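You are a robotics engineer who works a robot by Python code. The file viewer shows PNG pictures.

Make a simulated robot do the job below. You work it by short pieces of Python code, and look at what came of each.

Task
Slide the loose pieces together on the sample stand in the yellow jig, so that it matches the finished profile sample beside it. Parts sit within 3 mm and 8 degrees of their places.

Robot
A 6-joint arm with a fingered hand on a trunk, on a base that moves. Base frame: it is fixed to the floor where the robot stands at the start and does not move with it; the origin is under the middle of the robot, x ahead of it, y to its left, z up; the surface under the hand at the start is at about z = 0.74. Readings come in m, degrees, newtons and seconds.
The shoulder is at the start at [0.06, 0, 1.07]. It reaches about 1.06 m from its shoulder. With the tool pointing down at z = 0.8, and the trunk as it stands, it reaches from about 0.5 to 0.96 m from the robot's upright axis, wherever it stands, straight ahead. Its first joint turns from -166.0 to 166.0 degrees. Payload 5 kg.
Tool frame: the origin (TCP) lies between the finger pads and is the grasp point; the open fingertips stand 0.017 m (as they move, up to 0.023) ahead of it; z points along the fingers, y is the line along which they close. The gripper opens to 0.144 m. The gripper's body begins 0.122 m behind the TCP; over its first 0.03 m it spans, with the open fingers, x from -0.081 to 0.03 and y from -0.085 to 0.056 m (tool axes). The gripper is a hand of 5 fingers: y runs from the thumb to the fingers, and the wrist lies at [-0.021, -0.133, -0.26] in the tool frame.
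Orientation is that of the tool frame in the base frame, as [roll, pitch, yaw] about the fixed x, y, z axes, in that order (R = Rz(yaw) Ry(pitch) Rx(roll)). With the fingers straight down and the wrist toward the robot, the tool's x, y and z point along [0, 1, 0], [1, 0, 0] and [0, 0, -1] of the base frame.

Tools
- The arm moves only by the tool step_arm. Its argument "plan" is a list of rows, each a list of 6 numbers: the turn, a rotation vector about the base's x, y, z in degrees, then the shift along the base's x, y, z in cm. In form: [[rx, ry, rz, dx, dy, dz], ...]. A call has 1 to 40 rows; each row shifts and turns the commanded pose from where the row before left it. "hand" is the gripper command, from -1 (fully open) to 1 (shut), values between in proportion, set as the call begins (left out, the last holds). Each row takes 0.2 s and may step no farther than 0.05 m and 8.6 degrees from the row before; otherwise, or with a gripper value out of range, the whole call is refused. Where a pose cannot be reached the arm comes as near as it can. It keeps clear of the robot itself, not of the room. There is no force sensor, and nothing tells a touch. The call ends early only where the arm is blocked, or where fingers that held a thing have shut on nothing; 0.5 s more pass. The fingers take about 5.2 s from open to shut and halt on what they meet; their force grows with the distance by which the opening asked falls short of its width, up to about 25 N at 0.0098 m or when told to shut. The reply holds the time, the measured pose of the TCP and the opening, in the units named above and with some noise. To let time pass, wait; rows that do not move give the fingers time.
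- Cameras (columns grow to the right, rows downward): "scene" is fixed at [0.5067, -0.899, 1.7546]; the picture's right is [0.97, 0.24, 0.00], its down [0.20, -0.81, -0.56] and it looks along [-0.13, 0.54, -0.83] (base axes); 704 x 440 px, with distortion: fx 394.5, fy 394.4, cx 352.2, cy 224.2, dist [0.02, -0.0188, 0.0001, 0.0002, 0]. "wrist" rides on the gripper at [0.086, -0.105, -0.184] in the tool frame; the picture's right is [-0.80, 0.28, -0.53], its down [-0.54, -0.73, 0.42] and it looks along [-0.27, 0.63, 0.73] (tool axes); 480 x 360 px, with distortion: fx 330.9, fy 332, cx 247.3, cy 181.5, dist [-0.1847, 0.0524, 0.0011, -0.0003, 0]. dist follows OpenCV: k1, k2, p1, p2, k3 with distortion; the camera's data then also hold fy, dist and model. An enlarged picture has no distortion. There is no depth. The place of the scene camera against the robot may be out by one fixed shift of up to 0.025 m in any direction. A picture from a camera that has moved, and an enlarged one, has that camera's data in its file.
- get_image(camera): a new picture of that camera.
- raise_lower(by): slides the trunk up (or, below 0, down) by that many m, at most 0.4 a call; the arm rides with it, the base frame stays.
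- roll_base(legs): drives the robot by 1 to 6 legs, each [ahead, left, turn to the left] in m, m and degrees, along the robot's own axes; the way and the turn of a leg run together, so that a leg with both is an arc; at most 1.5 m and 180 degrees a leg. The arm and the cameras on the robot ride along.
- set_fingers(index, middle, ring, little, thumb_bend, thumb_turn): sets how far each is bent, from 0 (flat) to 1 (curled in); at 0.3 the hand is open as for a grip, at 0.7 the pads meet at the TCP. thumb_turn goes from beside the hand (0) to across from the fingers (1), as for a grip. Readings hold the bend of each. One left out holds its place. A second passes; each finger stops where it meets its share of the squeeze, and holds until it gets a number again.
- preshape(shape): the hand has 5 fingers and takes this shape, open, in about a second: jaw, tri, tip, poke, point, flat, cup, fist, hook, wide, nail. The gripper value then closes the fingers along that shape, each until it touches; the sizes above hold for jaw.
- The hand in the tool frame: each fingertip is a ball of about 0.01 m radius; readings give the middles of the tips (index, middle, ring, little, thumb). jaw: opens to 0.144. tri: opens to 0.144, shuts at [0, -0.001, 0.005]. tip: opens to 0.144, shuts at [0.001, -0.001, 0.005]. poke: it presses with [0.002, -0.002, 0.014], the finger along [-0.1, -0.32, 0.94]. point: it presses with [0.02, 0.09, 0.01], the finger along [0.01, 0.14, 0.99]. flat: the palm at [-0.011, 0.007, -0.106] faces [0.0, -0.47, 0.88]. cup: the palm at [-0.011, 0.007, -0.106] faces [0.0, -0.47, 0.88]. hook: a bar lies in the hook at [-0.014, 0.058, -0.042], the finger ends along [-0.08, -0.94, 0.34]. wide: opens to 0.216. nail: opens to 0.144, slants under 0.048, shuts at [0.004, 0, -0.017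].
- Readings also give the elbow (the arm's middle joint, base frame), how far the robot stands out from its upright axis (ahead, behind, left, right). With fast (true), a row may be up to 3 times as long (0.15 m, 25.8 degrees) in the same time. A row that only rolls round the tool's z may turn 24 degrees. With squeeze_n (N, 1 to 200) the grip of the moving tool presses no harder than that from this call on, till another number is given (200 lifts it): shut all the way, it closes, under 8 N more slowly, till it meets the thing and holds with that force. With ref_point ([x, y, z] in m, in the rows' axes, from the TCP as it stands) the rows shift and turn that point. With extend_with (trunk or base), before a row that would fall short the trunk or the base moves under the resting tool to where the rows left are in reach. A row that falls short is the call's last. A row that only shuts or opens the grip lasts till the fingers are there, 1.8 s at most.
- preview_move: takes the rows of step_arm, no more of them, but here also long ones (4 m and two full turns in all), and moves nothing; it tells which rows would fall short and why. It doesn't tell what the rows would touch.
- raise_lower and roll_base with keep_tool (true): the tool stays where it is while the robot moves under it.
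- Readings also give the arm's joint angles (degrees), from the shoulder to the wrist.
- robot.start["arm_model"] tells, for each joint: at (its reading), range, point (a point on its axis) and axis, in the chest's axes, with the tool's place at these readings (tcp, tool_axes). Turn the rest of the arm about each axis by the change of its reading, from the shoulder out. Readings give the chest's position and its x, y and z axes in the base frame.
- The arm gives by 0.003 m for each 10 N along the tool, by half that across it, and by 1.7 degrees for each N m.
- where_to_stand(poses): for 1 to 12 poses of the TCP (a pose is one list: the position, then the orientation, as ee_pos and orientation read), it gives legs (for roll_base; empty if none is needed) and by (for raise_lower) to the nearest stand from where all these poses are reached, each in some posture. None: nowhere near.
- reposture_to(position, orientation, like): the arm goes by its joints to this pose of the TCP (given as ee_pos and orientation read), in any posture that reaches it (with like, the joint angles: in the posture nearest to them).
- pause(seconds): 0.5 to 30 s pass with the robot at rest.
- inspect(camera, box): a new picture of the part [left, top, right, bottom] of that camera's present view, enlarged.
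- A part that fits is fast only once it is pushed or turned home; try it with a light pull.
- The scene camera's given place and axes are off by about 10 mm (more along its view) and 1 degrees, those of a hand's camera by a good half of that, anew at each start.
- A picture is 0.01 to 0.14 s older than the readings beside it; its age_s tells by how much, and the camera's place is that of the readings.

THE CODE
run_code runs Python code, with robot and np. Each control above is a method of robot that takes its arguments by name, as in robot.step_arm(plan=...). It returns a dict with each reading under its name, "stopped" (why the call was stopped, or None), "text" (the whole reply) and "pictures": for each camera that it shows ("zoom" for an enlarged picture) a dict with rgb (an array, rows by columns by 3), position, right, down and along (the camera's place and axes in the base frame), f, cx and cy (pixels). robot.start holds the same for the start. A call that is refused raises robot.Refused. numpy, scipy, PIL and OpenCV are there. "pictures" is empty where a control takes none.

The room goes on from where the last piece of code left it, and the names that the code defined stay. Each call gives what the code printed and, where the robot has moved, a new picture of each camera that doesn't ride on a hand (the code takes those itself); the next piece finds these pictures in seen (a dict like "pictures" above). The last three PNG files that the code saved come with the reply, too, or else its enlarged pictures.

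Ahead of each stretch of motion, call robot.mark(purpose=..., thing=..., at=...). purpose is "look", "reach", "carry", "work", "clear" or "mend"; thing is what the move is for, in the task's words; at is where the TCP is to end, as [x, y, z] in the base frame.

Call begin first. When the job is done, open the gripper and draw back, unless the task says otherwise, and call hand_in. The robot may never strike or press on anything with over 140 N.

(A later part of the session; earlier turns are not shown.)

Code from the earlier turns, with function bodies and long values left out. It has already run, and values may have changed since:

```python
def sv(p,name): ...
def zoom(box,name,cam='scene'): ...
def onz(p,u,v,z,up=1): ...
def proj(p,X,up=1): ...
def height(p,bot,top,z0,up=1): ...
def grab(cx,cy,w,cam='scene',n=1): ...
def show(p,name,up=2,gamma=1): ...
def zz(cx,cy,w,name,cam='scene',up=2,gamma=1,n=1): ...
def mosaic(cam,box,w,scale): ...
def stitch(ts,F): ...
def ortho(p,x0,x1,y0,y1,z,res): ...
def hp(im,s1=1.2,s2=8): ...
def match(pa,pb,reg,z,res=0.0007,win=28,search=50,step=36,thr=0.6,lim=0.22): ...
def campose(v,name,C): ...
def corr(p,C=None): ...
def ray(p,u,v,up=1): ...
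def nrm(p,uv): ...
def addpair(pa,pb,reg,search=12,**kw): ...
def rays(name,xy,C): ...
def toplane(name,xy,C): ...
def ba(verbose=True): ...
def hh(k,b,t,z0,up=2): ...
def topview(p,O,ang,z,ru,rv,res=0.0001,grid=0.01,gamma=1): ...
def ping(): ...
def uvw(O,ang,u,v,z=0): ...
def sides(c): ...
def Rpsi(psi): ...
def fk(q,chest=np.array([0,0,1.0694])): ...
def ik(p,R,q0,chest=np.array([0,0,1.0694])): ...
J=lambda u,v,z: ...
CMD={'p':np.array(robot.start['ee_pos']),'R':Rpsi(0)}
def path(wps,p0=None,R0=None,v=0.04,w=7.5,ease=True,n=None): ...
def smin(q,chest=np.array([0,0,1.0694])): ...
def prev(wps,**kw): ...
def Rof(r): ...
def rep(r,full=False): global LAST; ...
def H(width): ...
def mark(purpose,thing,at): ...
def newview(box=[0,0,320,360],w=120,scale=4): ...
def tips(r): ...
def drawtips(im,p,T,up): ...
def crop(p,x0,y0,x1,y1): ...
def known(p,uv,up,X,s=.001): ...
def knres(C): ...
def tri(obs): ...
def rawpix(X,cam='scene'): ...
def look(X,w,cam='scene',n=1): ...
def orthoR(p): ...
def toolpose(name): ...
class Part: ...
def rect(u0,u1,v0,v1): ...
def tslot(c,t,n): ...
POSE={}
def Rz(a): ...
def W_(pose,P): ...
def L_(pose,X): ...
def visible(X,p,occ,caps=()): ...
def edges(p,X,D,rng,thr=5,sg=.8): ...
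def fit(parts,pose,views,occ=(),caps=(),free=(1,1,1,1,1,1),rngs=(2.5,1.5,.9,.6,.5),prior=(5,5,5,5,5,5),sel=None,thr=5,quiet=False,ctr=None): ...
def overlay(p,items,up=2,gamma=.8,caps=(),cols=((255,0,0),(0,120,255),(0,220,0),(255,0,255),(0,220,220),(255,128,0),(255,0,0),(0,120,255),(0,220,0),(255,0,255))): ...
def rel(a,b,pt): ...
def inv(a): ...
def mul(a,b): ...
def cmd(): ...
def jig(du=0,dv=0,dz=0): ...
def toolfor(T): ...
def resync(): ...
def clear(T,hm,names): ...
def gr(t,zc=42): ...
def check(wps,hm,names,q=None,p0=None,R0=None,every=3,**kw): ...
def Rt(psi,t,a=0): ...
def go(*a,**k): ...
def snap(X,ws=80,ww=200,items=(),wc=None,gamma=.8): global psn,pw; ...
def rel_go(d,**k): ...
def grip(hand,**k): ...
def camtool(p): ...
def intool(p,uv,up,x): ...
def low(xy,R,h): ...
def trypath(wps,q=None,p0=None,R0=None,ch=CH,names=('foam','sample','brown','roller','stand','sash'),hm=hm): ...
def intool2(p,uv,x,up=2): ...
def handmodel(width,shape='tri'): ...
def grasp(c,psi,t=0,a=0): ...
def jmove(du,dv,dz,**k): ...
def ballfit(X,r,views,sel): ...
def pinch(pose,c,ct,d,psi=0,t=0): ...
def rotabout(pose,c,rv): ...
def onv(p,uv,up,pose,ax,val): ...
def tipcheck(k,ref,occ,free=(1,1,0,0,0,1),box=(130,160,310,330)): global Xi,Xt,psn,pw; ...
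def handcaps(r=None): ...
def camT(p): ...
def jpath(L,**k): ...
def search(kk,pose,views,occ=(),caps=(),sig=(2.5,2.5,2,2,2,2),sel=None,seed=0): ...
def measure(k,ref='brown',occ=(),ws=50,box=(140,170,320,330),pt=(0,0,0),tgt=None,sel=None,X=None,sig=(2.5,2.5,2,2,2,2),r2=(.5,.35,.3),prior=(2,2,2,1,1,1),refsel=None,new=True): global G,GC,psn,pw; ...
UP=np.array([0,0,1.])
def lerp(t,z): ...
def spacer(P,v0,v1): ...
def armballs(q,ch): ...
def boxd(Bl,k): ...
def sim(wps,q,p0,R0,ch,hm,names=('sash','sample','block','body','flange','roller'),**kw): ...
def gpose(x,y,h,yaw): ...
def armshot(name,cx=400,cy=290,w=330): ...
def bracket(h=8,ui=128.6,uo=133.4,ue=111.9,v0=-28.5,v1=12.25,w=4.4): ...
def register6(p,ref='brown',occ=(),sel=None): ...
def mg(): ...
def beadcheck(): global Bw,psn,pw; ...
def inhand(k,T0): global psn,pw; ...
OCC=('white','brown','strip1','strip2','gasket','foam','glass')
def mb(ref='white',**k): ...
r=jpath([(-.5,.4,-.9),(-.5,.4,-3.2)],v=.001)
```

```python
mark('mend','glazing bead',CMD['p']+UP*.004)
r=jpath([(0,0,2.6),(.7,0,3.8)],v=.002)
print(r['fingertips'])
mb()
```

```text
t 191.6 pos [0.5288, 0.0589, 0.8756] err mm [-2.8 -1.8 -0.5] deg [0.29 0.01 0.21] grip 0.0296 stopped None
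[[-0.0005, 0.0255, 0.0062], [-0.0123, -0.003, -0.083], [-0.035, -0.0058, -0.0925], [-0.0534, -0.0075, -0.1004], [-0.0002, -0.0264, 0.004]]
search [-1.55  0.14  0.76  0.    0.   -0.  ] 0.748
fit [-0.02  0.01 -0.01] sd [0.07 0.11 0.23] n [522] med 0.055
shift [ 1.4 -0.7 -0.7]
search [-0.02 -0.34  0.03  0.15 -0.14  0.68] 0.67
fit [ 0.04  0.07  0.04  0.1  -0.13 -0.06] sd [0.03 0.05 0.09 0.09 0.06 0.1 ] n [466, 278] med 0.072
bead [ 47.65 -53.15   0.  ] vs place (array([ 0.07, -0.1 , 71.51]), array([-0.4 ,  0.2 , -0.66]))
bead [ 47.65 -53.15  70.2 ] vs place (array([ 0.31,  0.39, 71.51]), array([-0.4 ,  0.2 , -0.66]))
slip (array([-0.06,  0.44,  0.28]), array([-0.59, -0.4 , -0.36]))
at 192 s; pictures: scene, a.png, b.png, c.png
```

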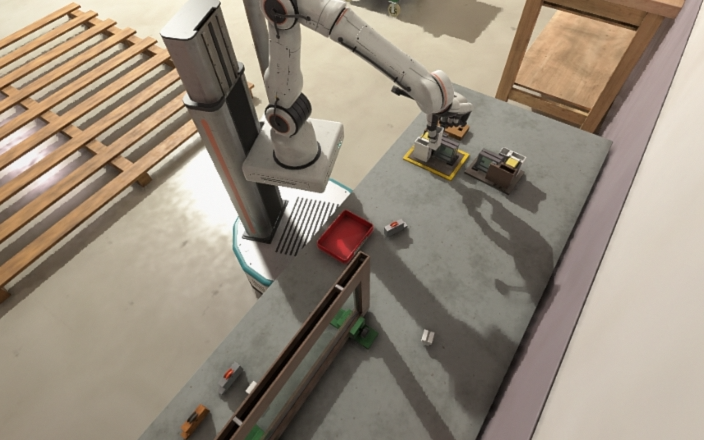

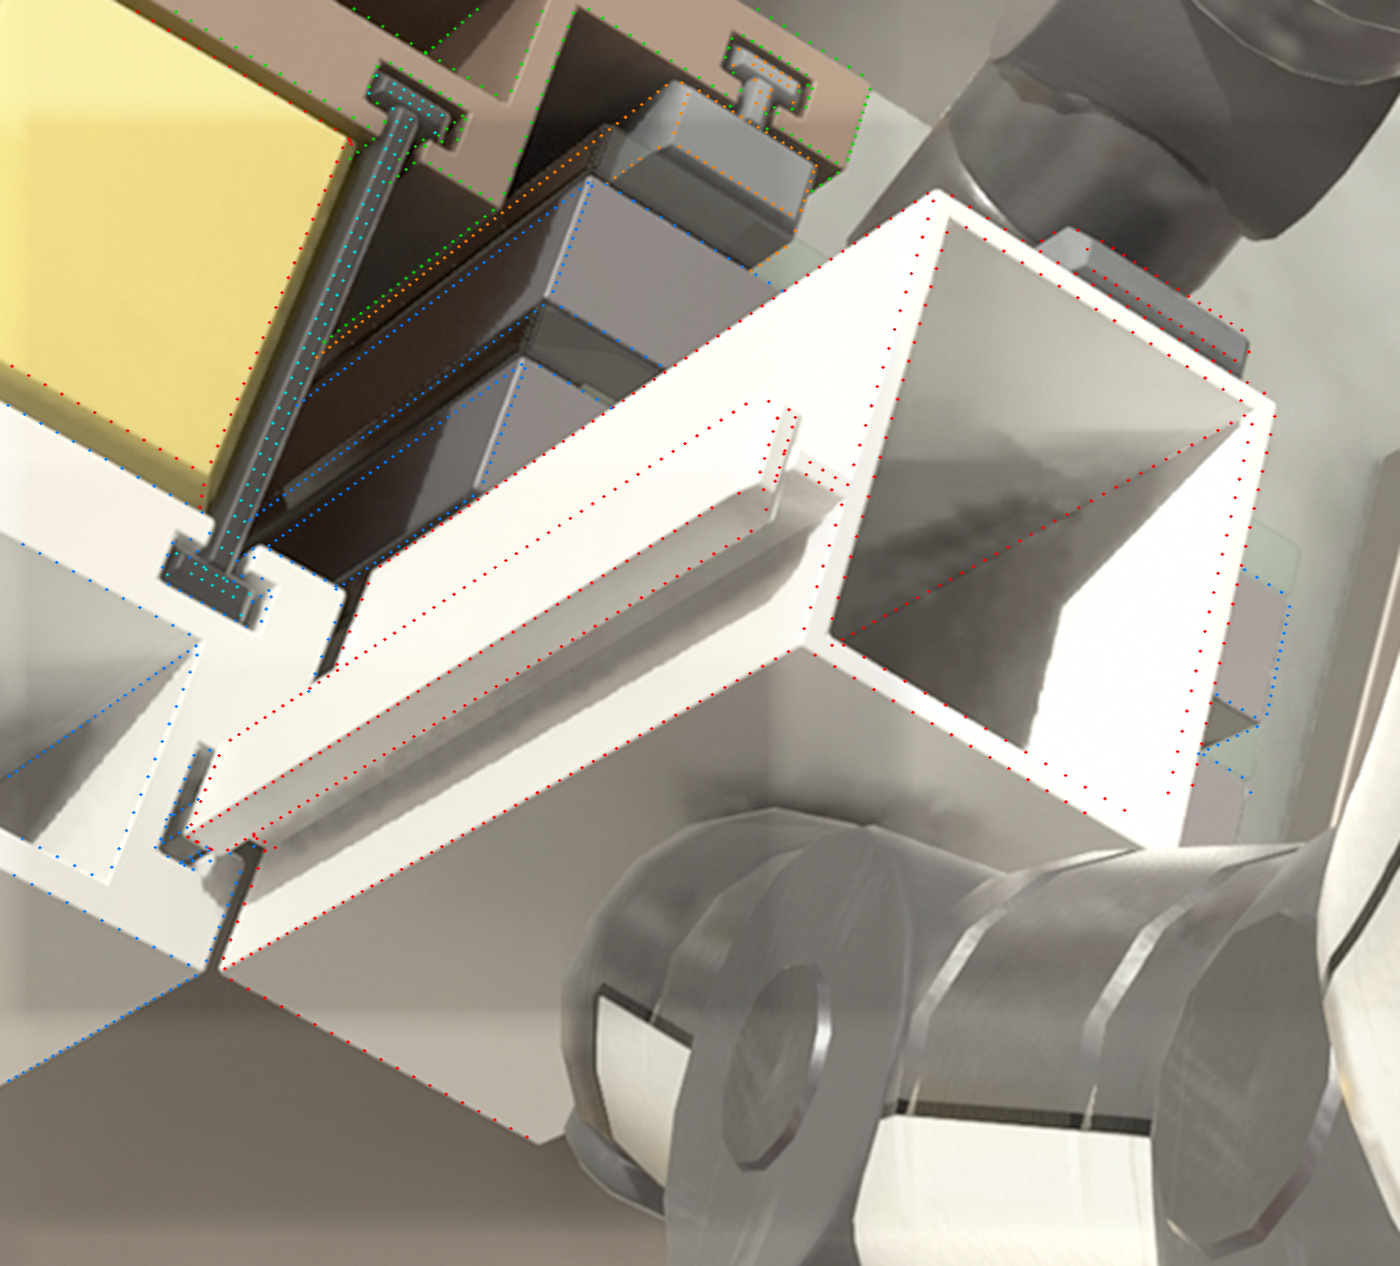

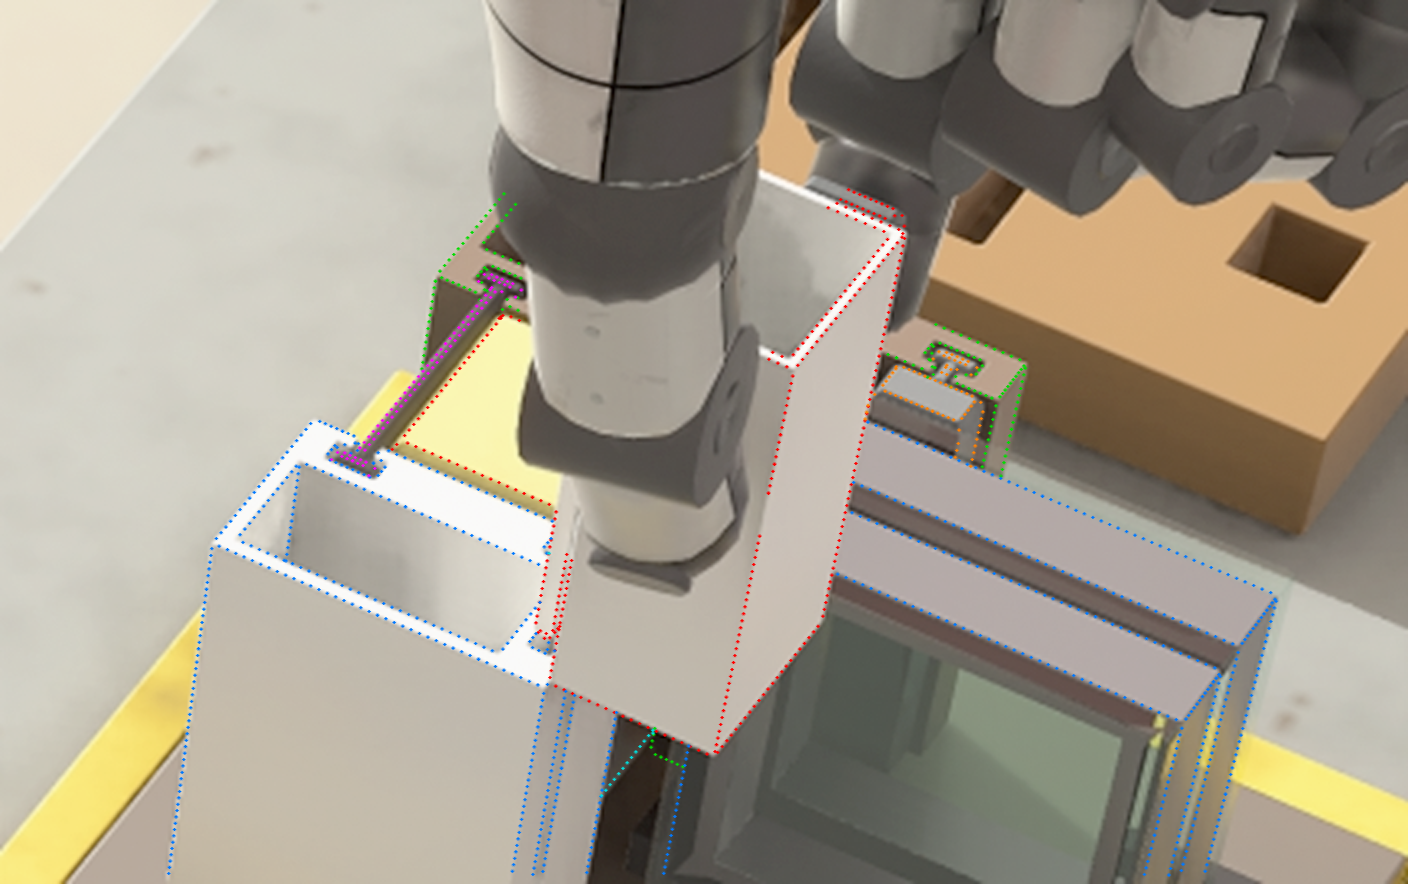

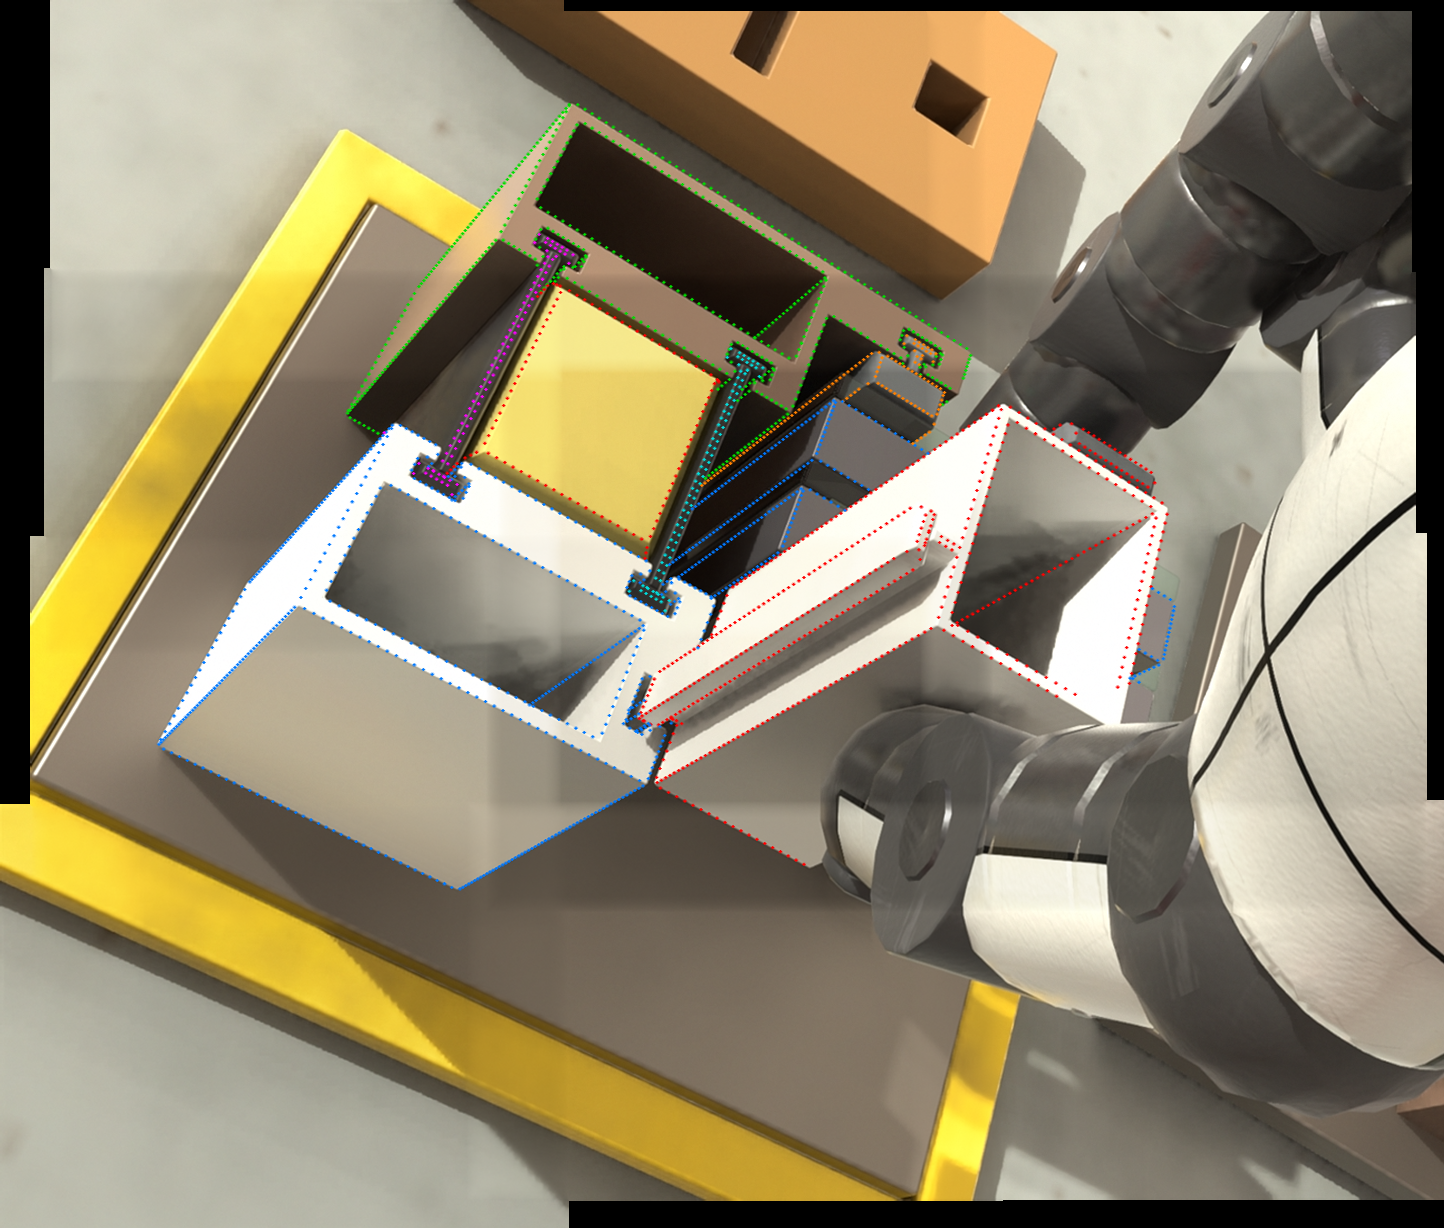

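```python
mark('carry','glazing bead',CMD['p']-UP*.035)
r=jpath([(.45,.05,-.8),(.45,.05,-3.0)],v=.001)
print(r['fingertips'])
mb()
```

```text
t 192.9 pos [0.5293, 0.0575, 0.8732] err mm [-2.7 -3.1  0.1] deg [0.29 0.01 0.21] grip 0.0296 stopped None
[[-0.0005, 0.0255, 0.0062], [-0.0123, -0.003, -0.083], [-0.035, -0.0058, -0.0925], [-0.0534, -0.0075, -0.1004], [-0.0002, -0.0264, 0.004]]
search [-0.19 -0.9  -0.85  0.   -0.    0.  ] 0.744
fit [-0.01 -0.09  0.25] sd [0.07 0.11 0.23] n [490] med 0.061
shift [0.5 0.9 0.6]
search [ 0.11  0.26 -0.41  0.04  0.32 -0.08] 0.675
fit [-0.02 -0.03  0.23  0.11 -0.11  0.01] sd [0.03 0.05 0.09 0.1  0.06 0.1 ] n [497, 281] med 0.079
bead [ 47.65 -53.15   0.  ] vs place (array([ 0.23, -0.28, 68.09]), array([-0.24,  0.26, -0.8 ]))
bead [ 47.65 -53.15  70.2 ] vs place (array([ 0.55,  0.01, 68.09]), array([-0.24,  0.26, -0.8 ]))
slip (array([0.09, 0.62, 0.08]), array([-0.44, -0.19, -0.43]))
at 193 s; pictures: scene, a.png, b.png, c.png
```

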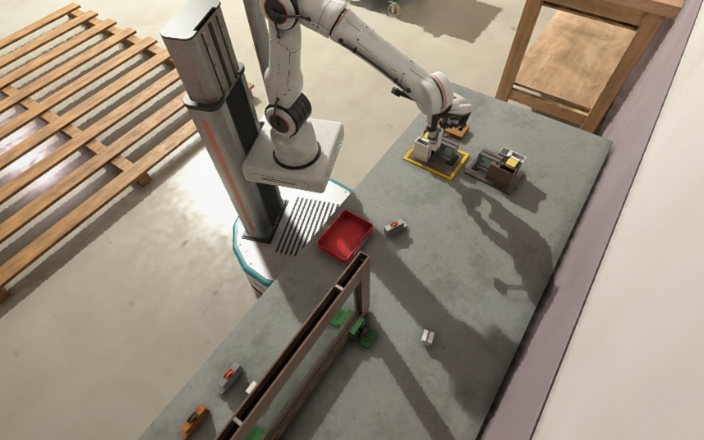

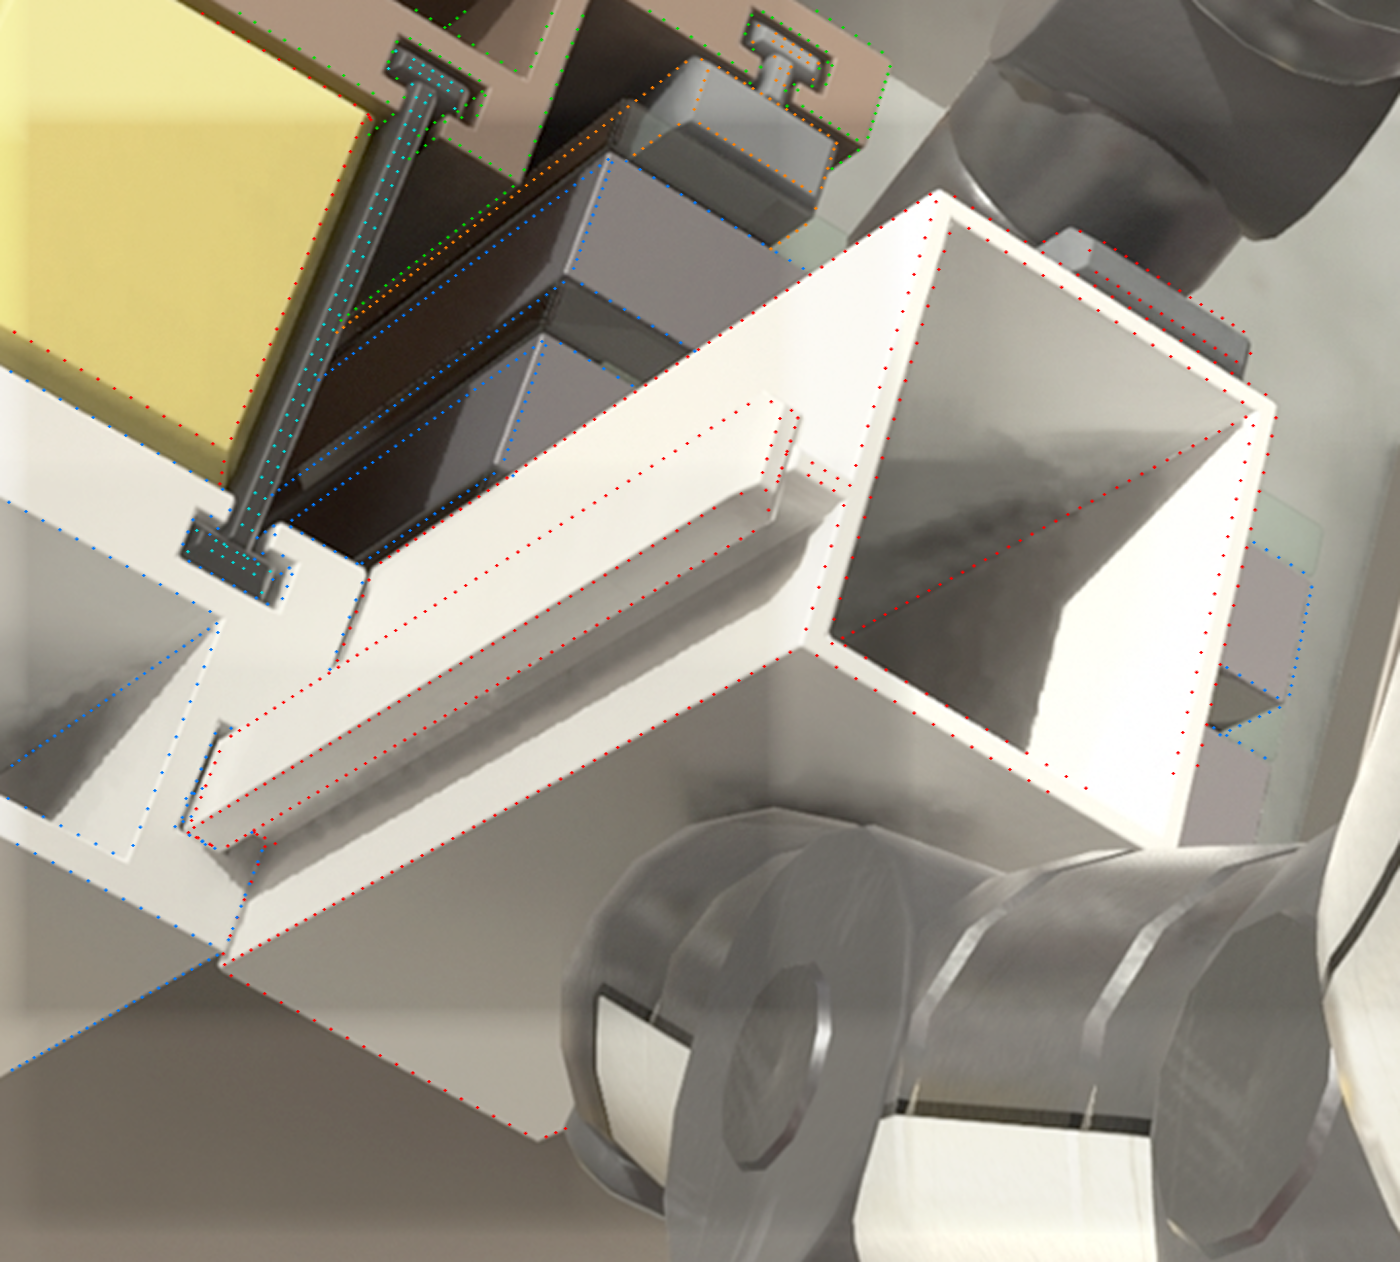

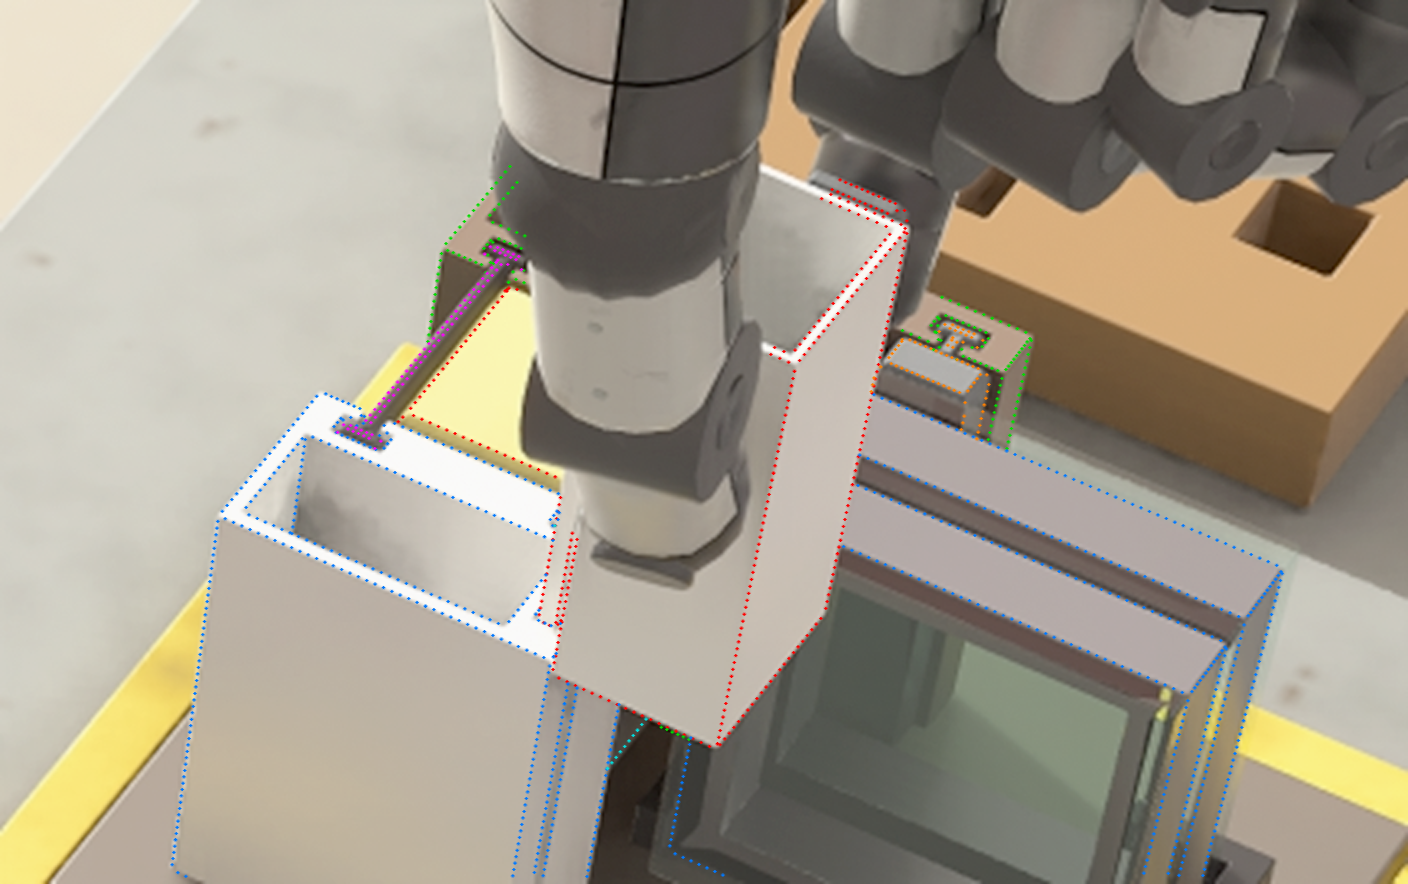

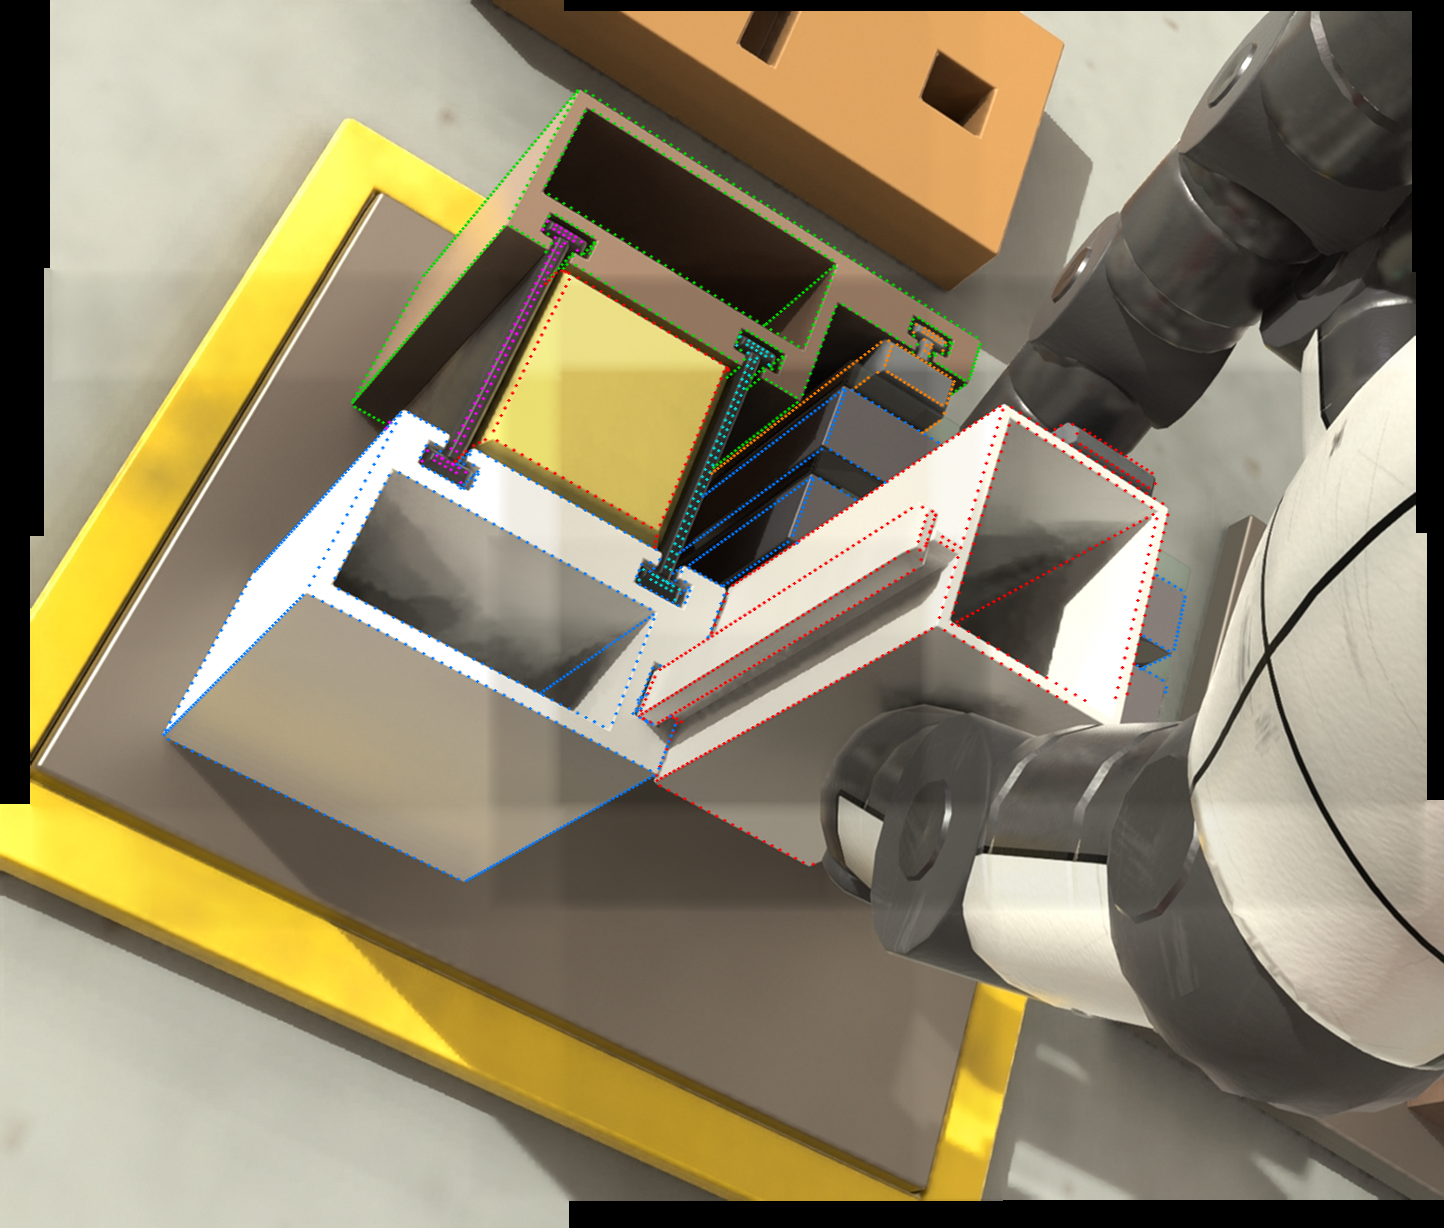

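```python
r=jpath([(-.25,.1,-29.5)],v=.004)
print(r['fingertips'])
mb()
```

```text
t 194.7 pos [0.5302, 0.0596, 0.8428] err mm [-1.6 -1.1 -0.8] deg [0.29 0.01 0.21] grip 0.0296 stopped None
[[-0.0005, 0.0255, 0.0062], [-0.0123, -0.003, -0.083], [-0.035, -0.0058, -0.0925], [-0.0534, -0.0075, -0.1004], [-0.0002, -0.0264, 0.004]]
search [-0.13  0.08 -0.9  -0.   -0.   -0.  ] 0.756
fit [-0.01 -0.03  0.11] sd [0.06 0.12 0.22] n [492] med 0.085
shift [ 0.1 -0.1  0.8]
search [ 0.01 -0.14 -0.11 -0.28  0.05  0.2 ] 0.69
fit [-0.04 -0.05  0.06 -0.01 -0.    0.04] sd [0.04 0.05 0.09 0.08 0.07 0.11] n [395, 248] med 0.073
bead [ 47.65 -53.15   0.  ] vs place (array([ 0.15,  0.35, 39.14]), array([-0.55,  0.39, -0.56]))
bead [ 47.65 -53.15  70.2 ] vs place (array([ 0.63,  1.01, 39.14]), array([-0.55,  0.39, -0.56]))
slip (array([0.08, 0.54, 0.02]), array([-0.72, -0.14, -0.19]))
at 195 s; pictures: scene, a.png, b.png, c.png
```

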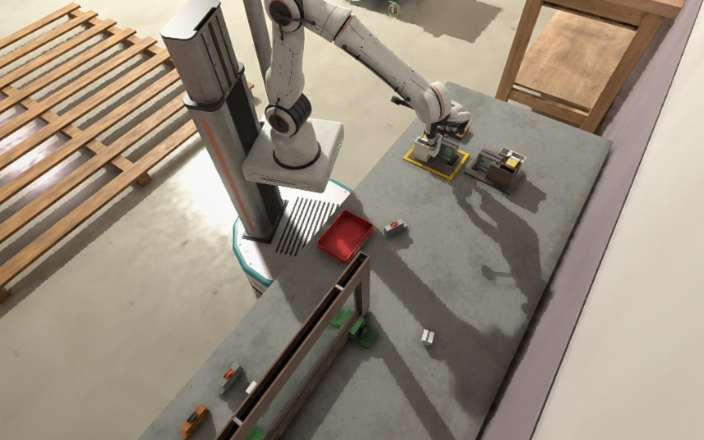

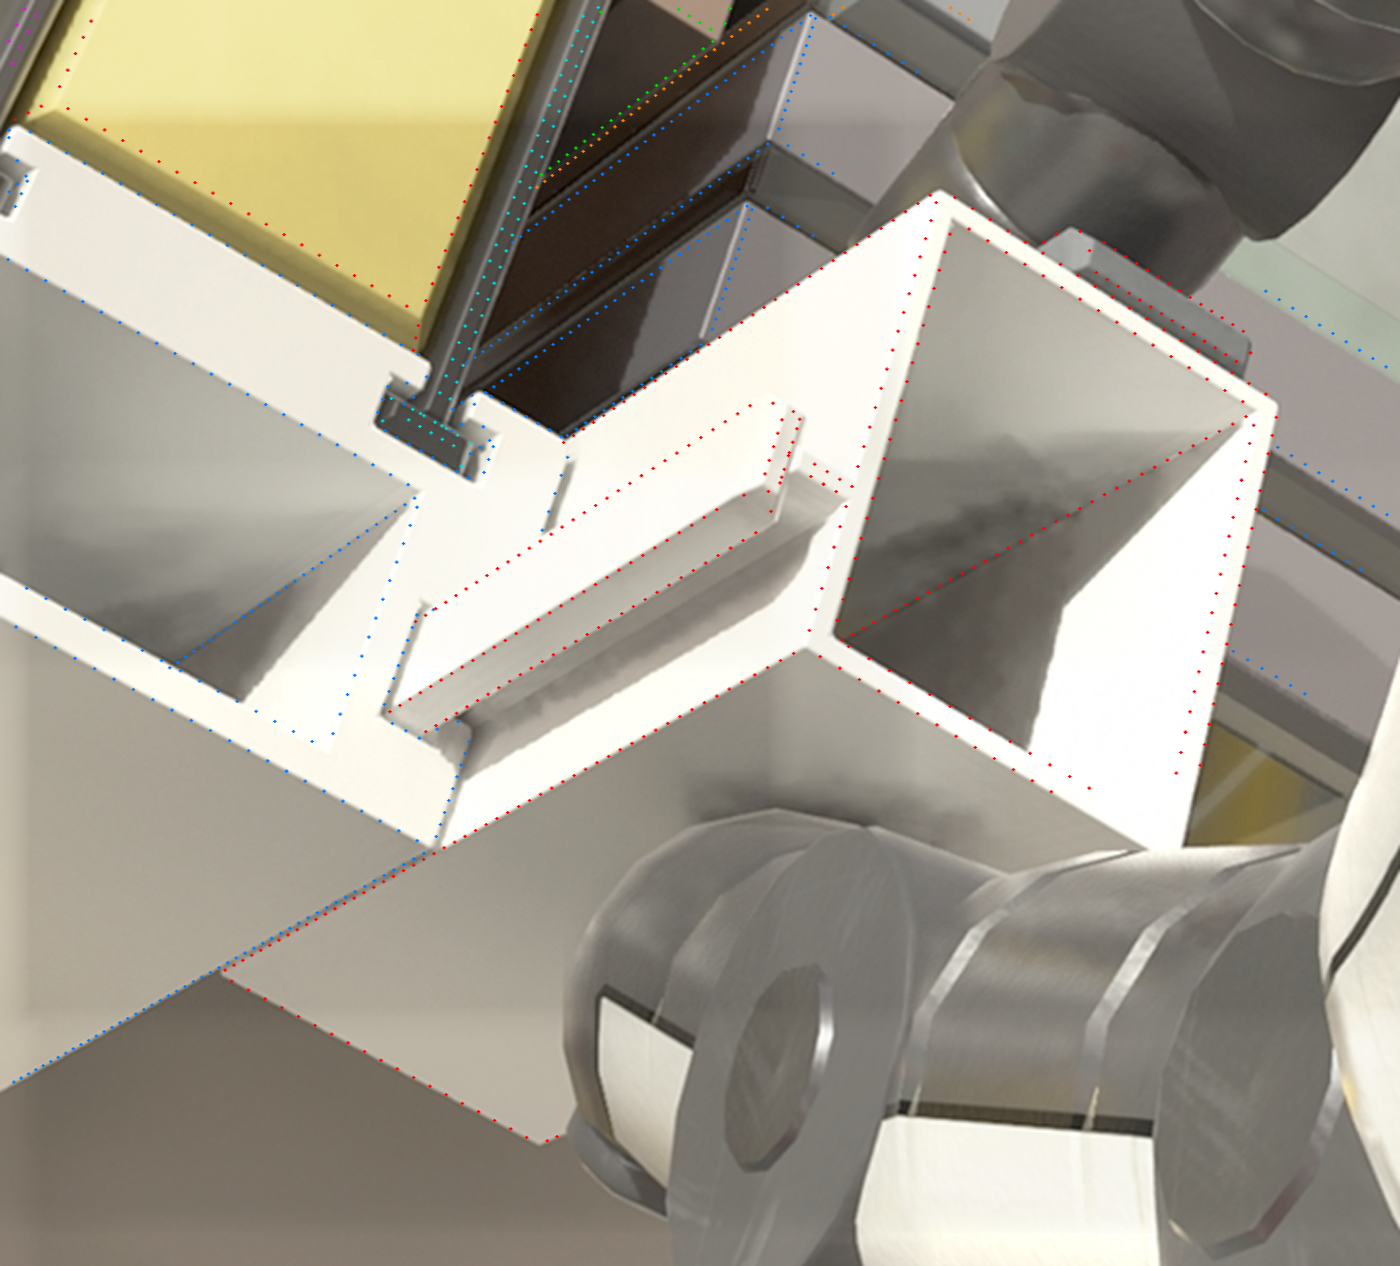

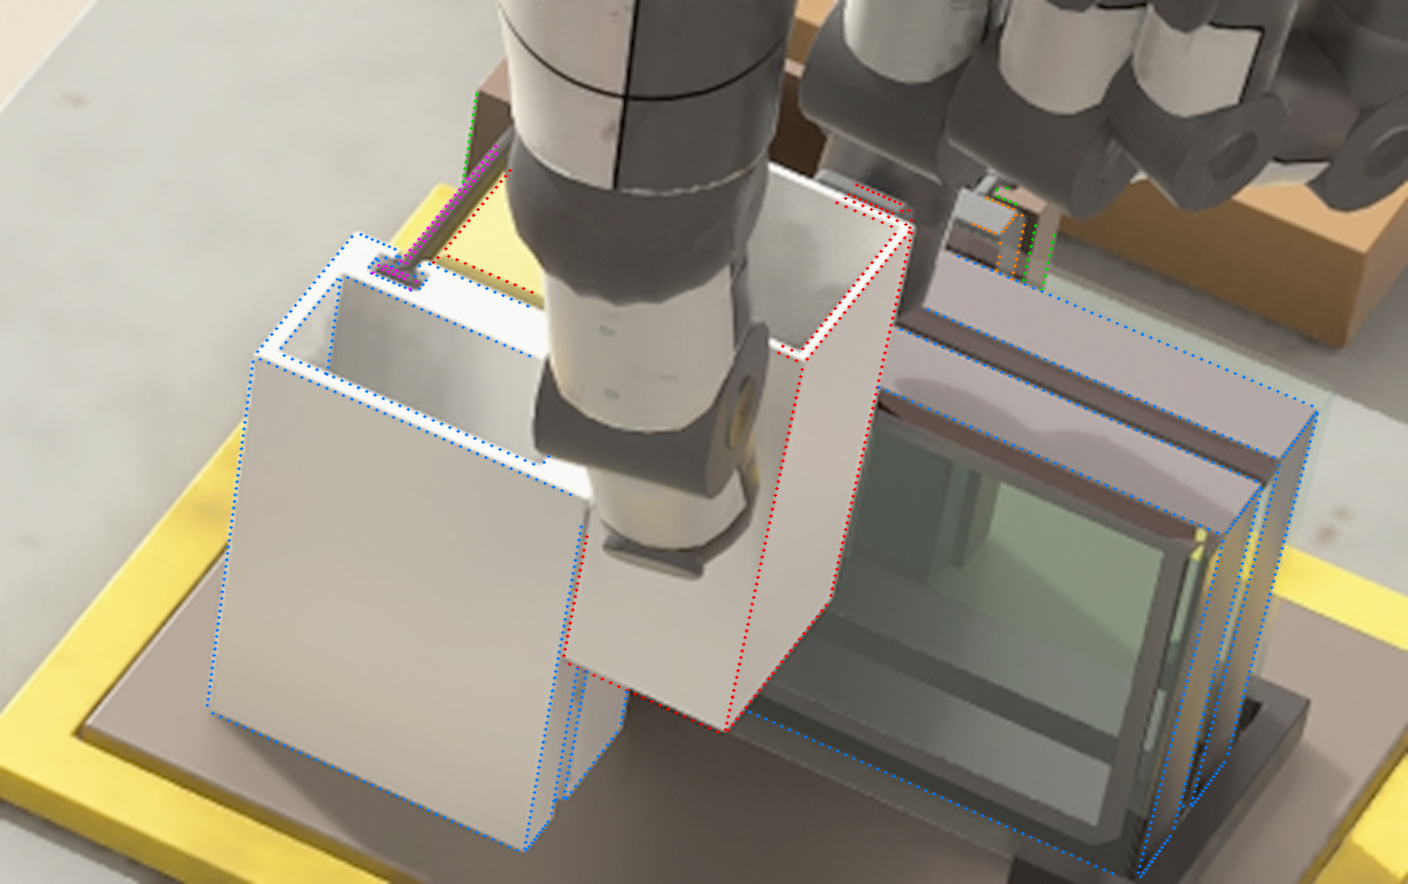

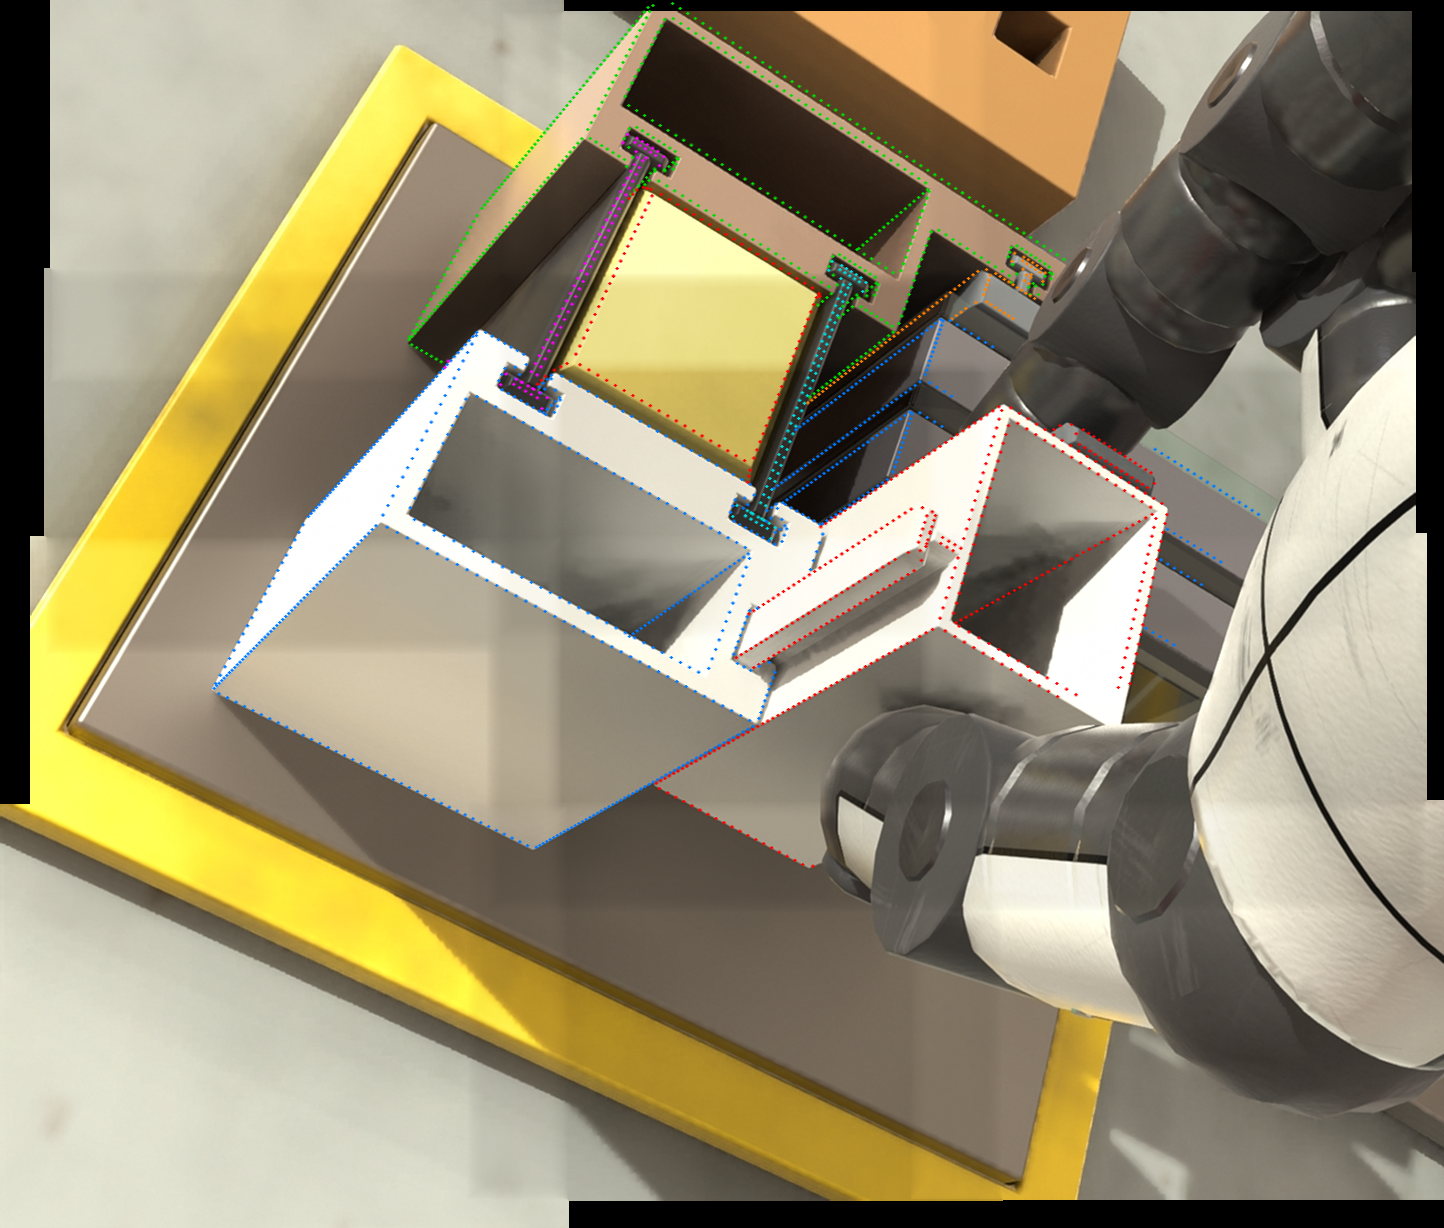

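```python
mark('clear','glazing bead',CMD['p']+UP*.08)
r=grip(H(.05))
POSE['bead']=POSE['white']
snap(W_(jig(),[55,-35,55]),70,240,['bead',*OCC])
```

```text
t 196.4 pos [0.5302, 0.0596, 0.8431] err mm [-1.6 -1.1 -0.5] deg [0.29 0.01 0.21] grip 0.0511 stopped None
[[-0.0002, 0.0351, 0.0063], [-0.0123, -0.0048, -0.0684], [-0.0352, -0.0106, -0.079], [-0.0515, -0.0116, -0.0902], [0.0002, -0.0357, 0.0033]] [0.55, 0.94, 0.95, 0.97, 0.56, 1.0]
at 196 s; pictures: scene, a.png, b.png
```

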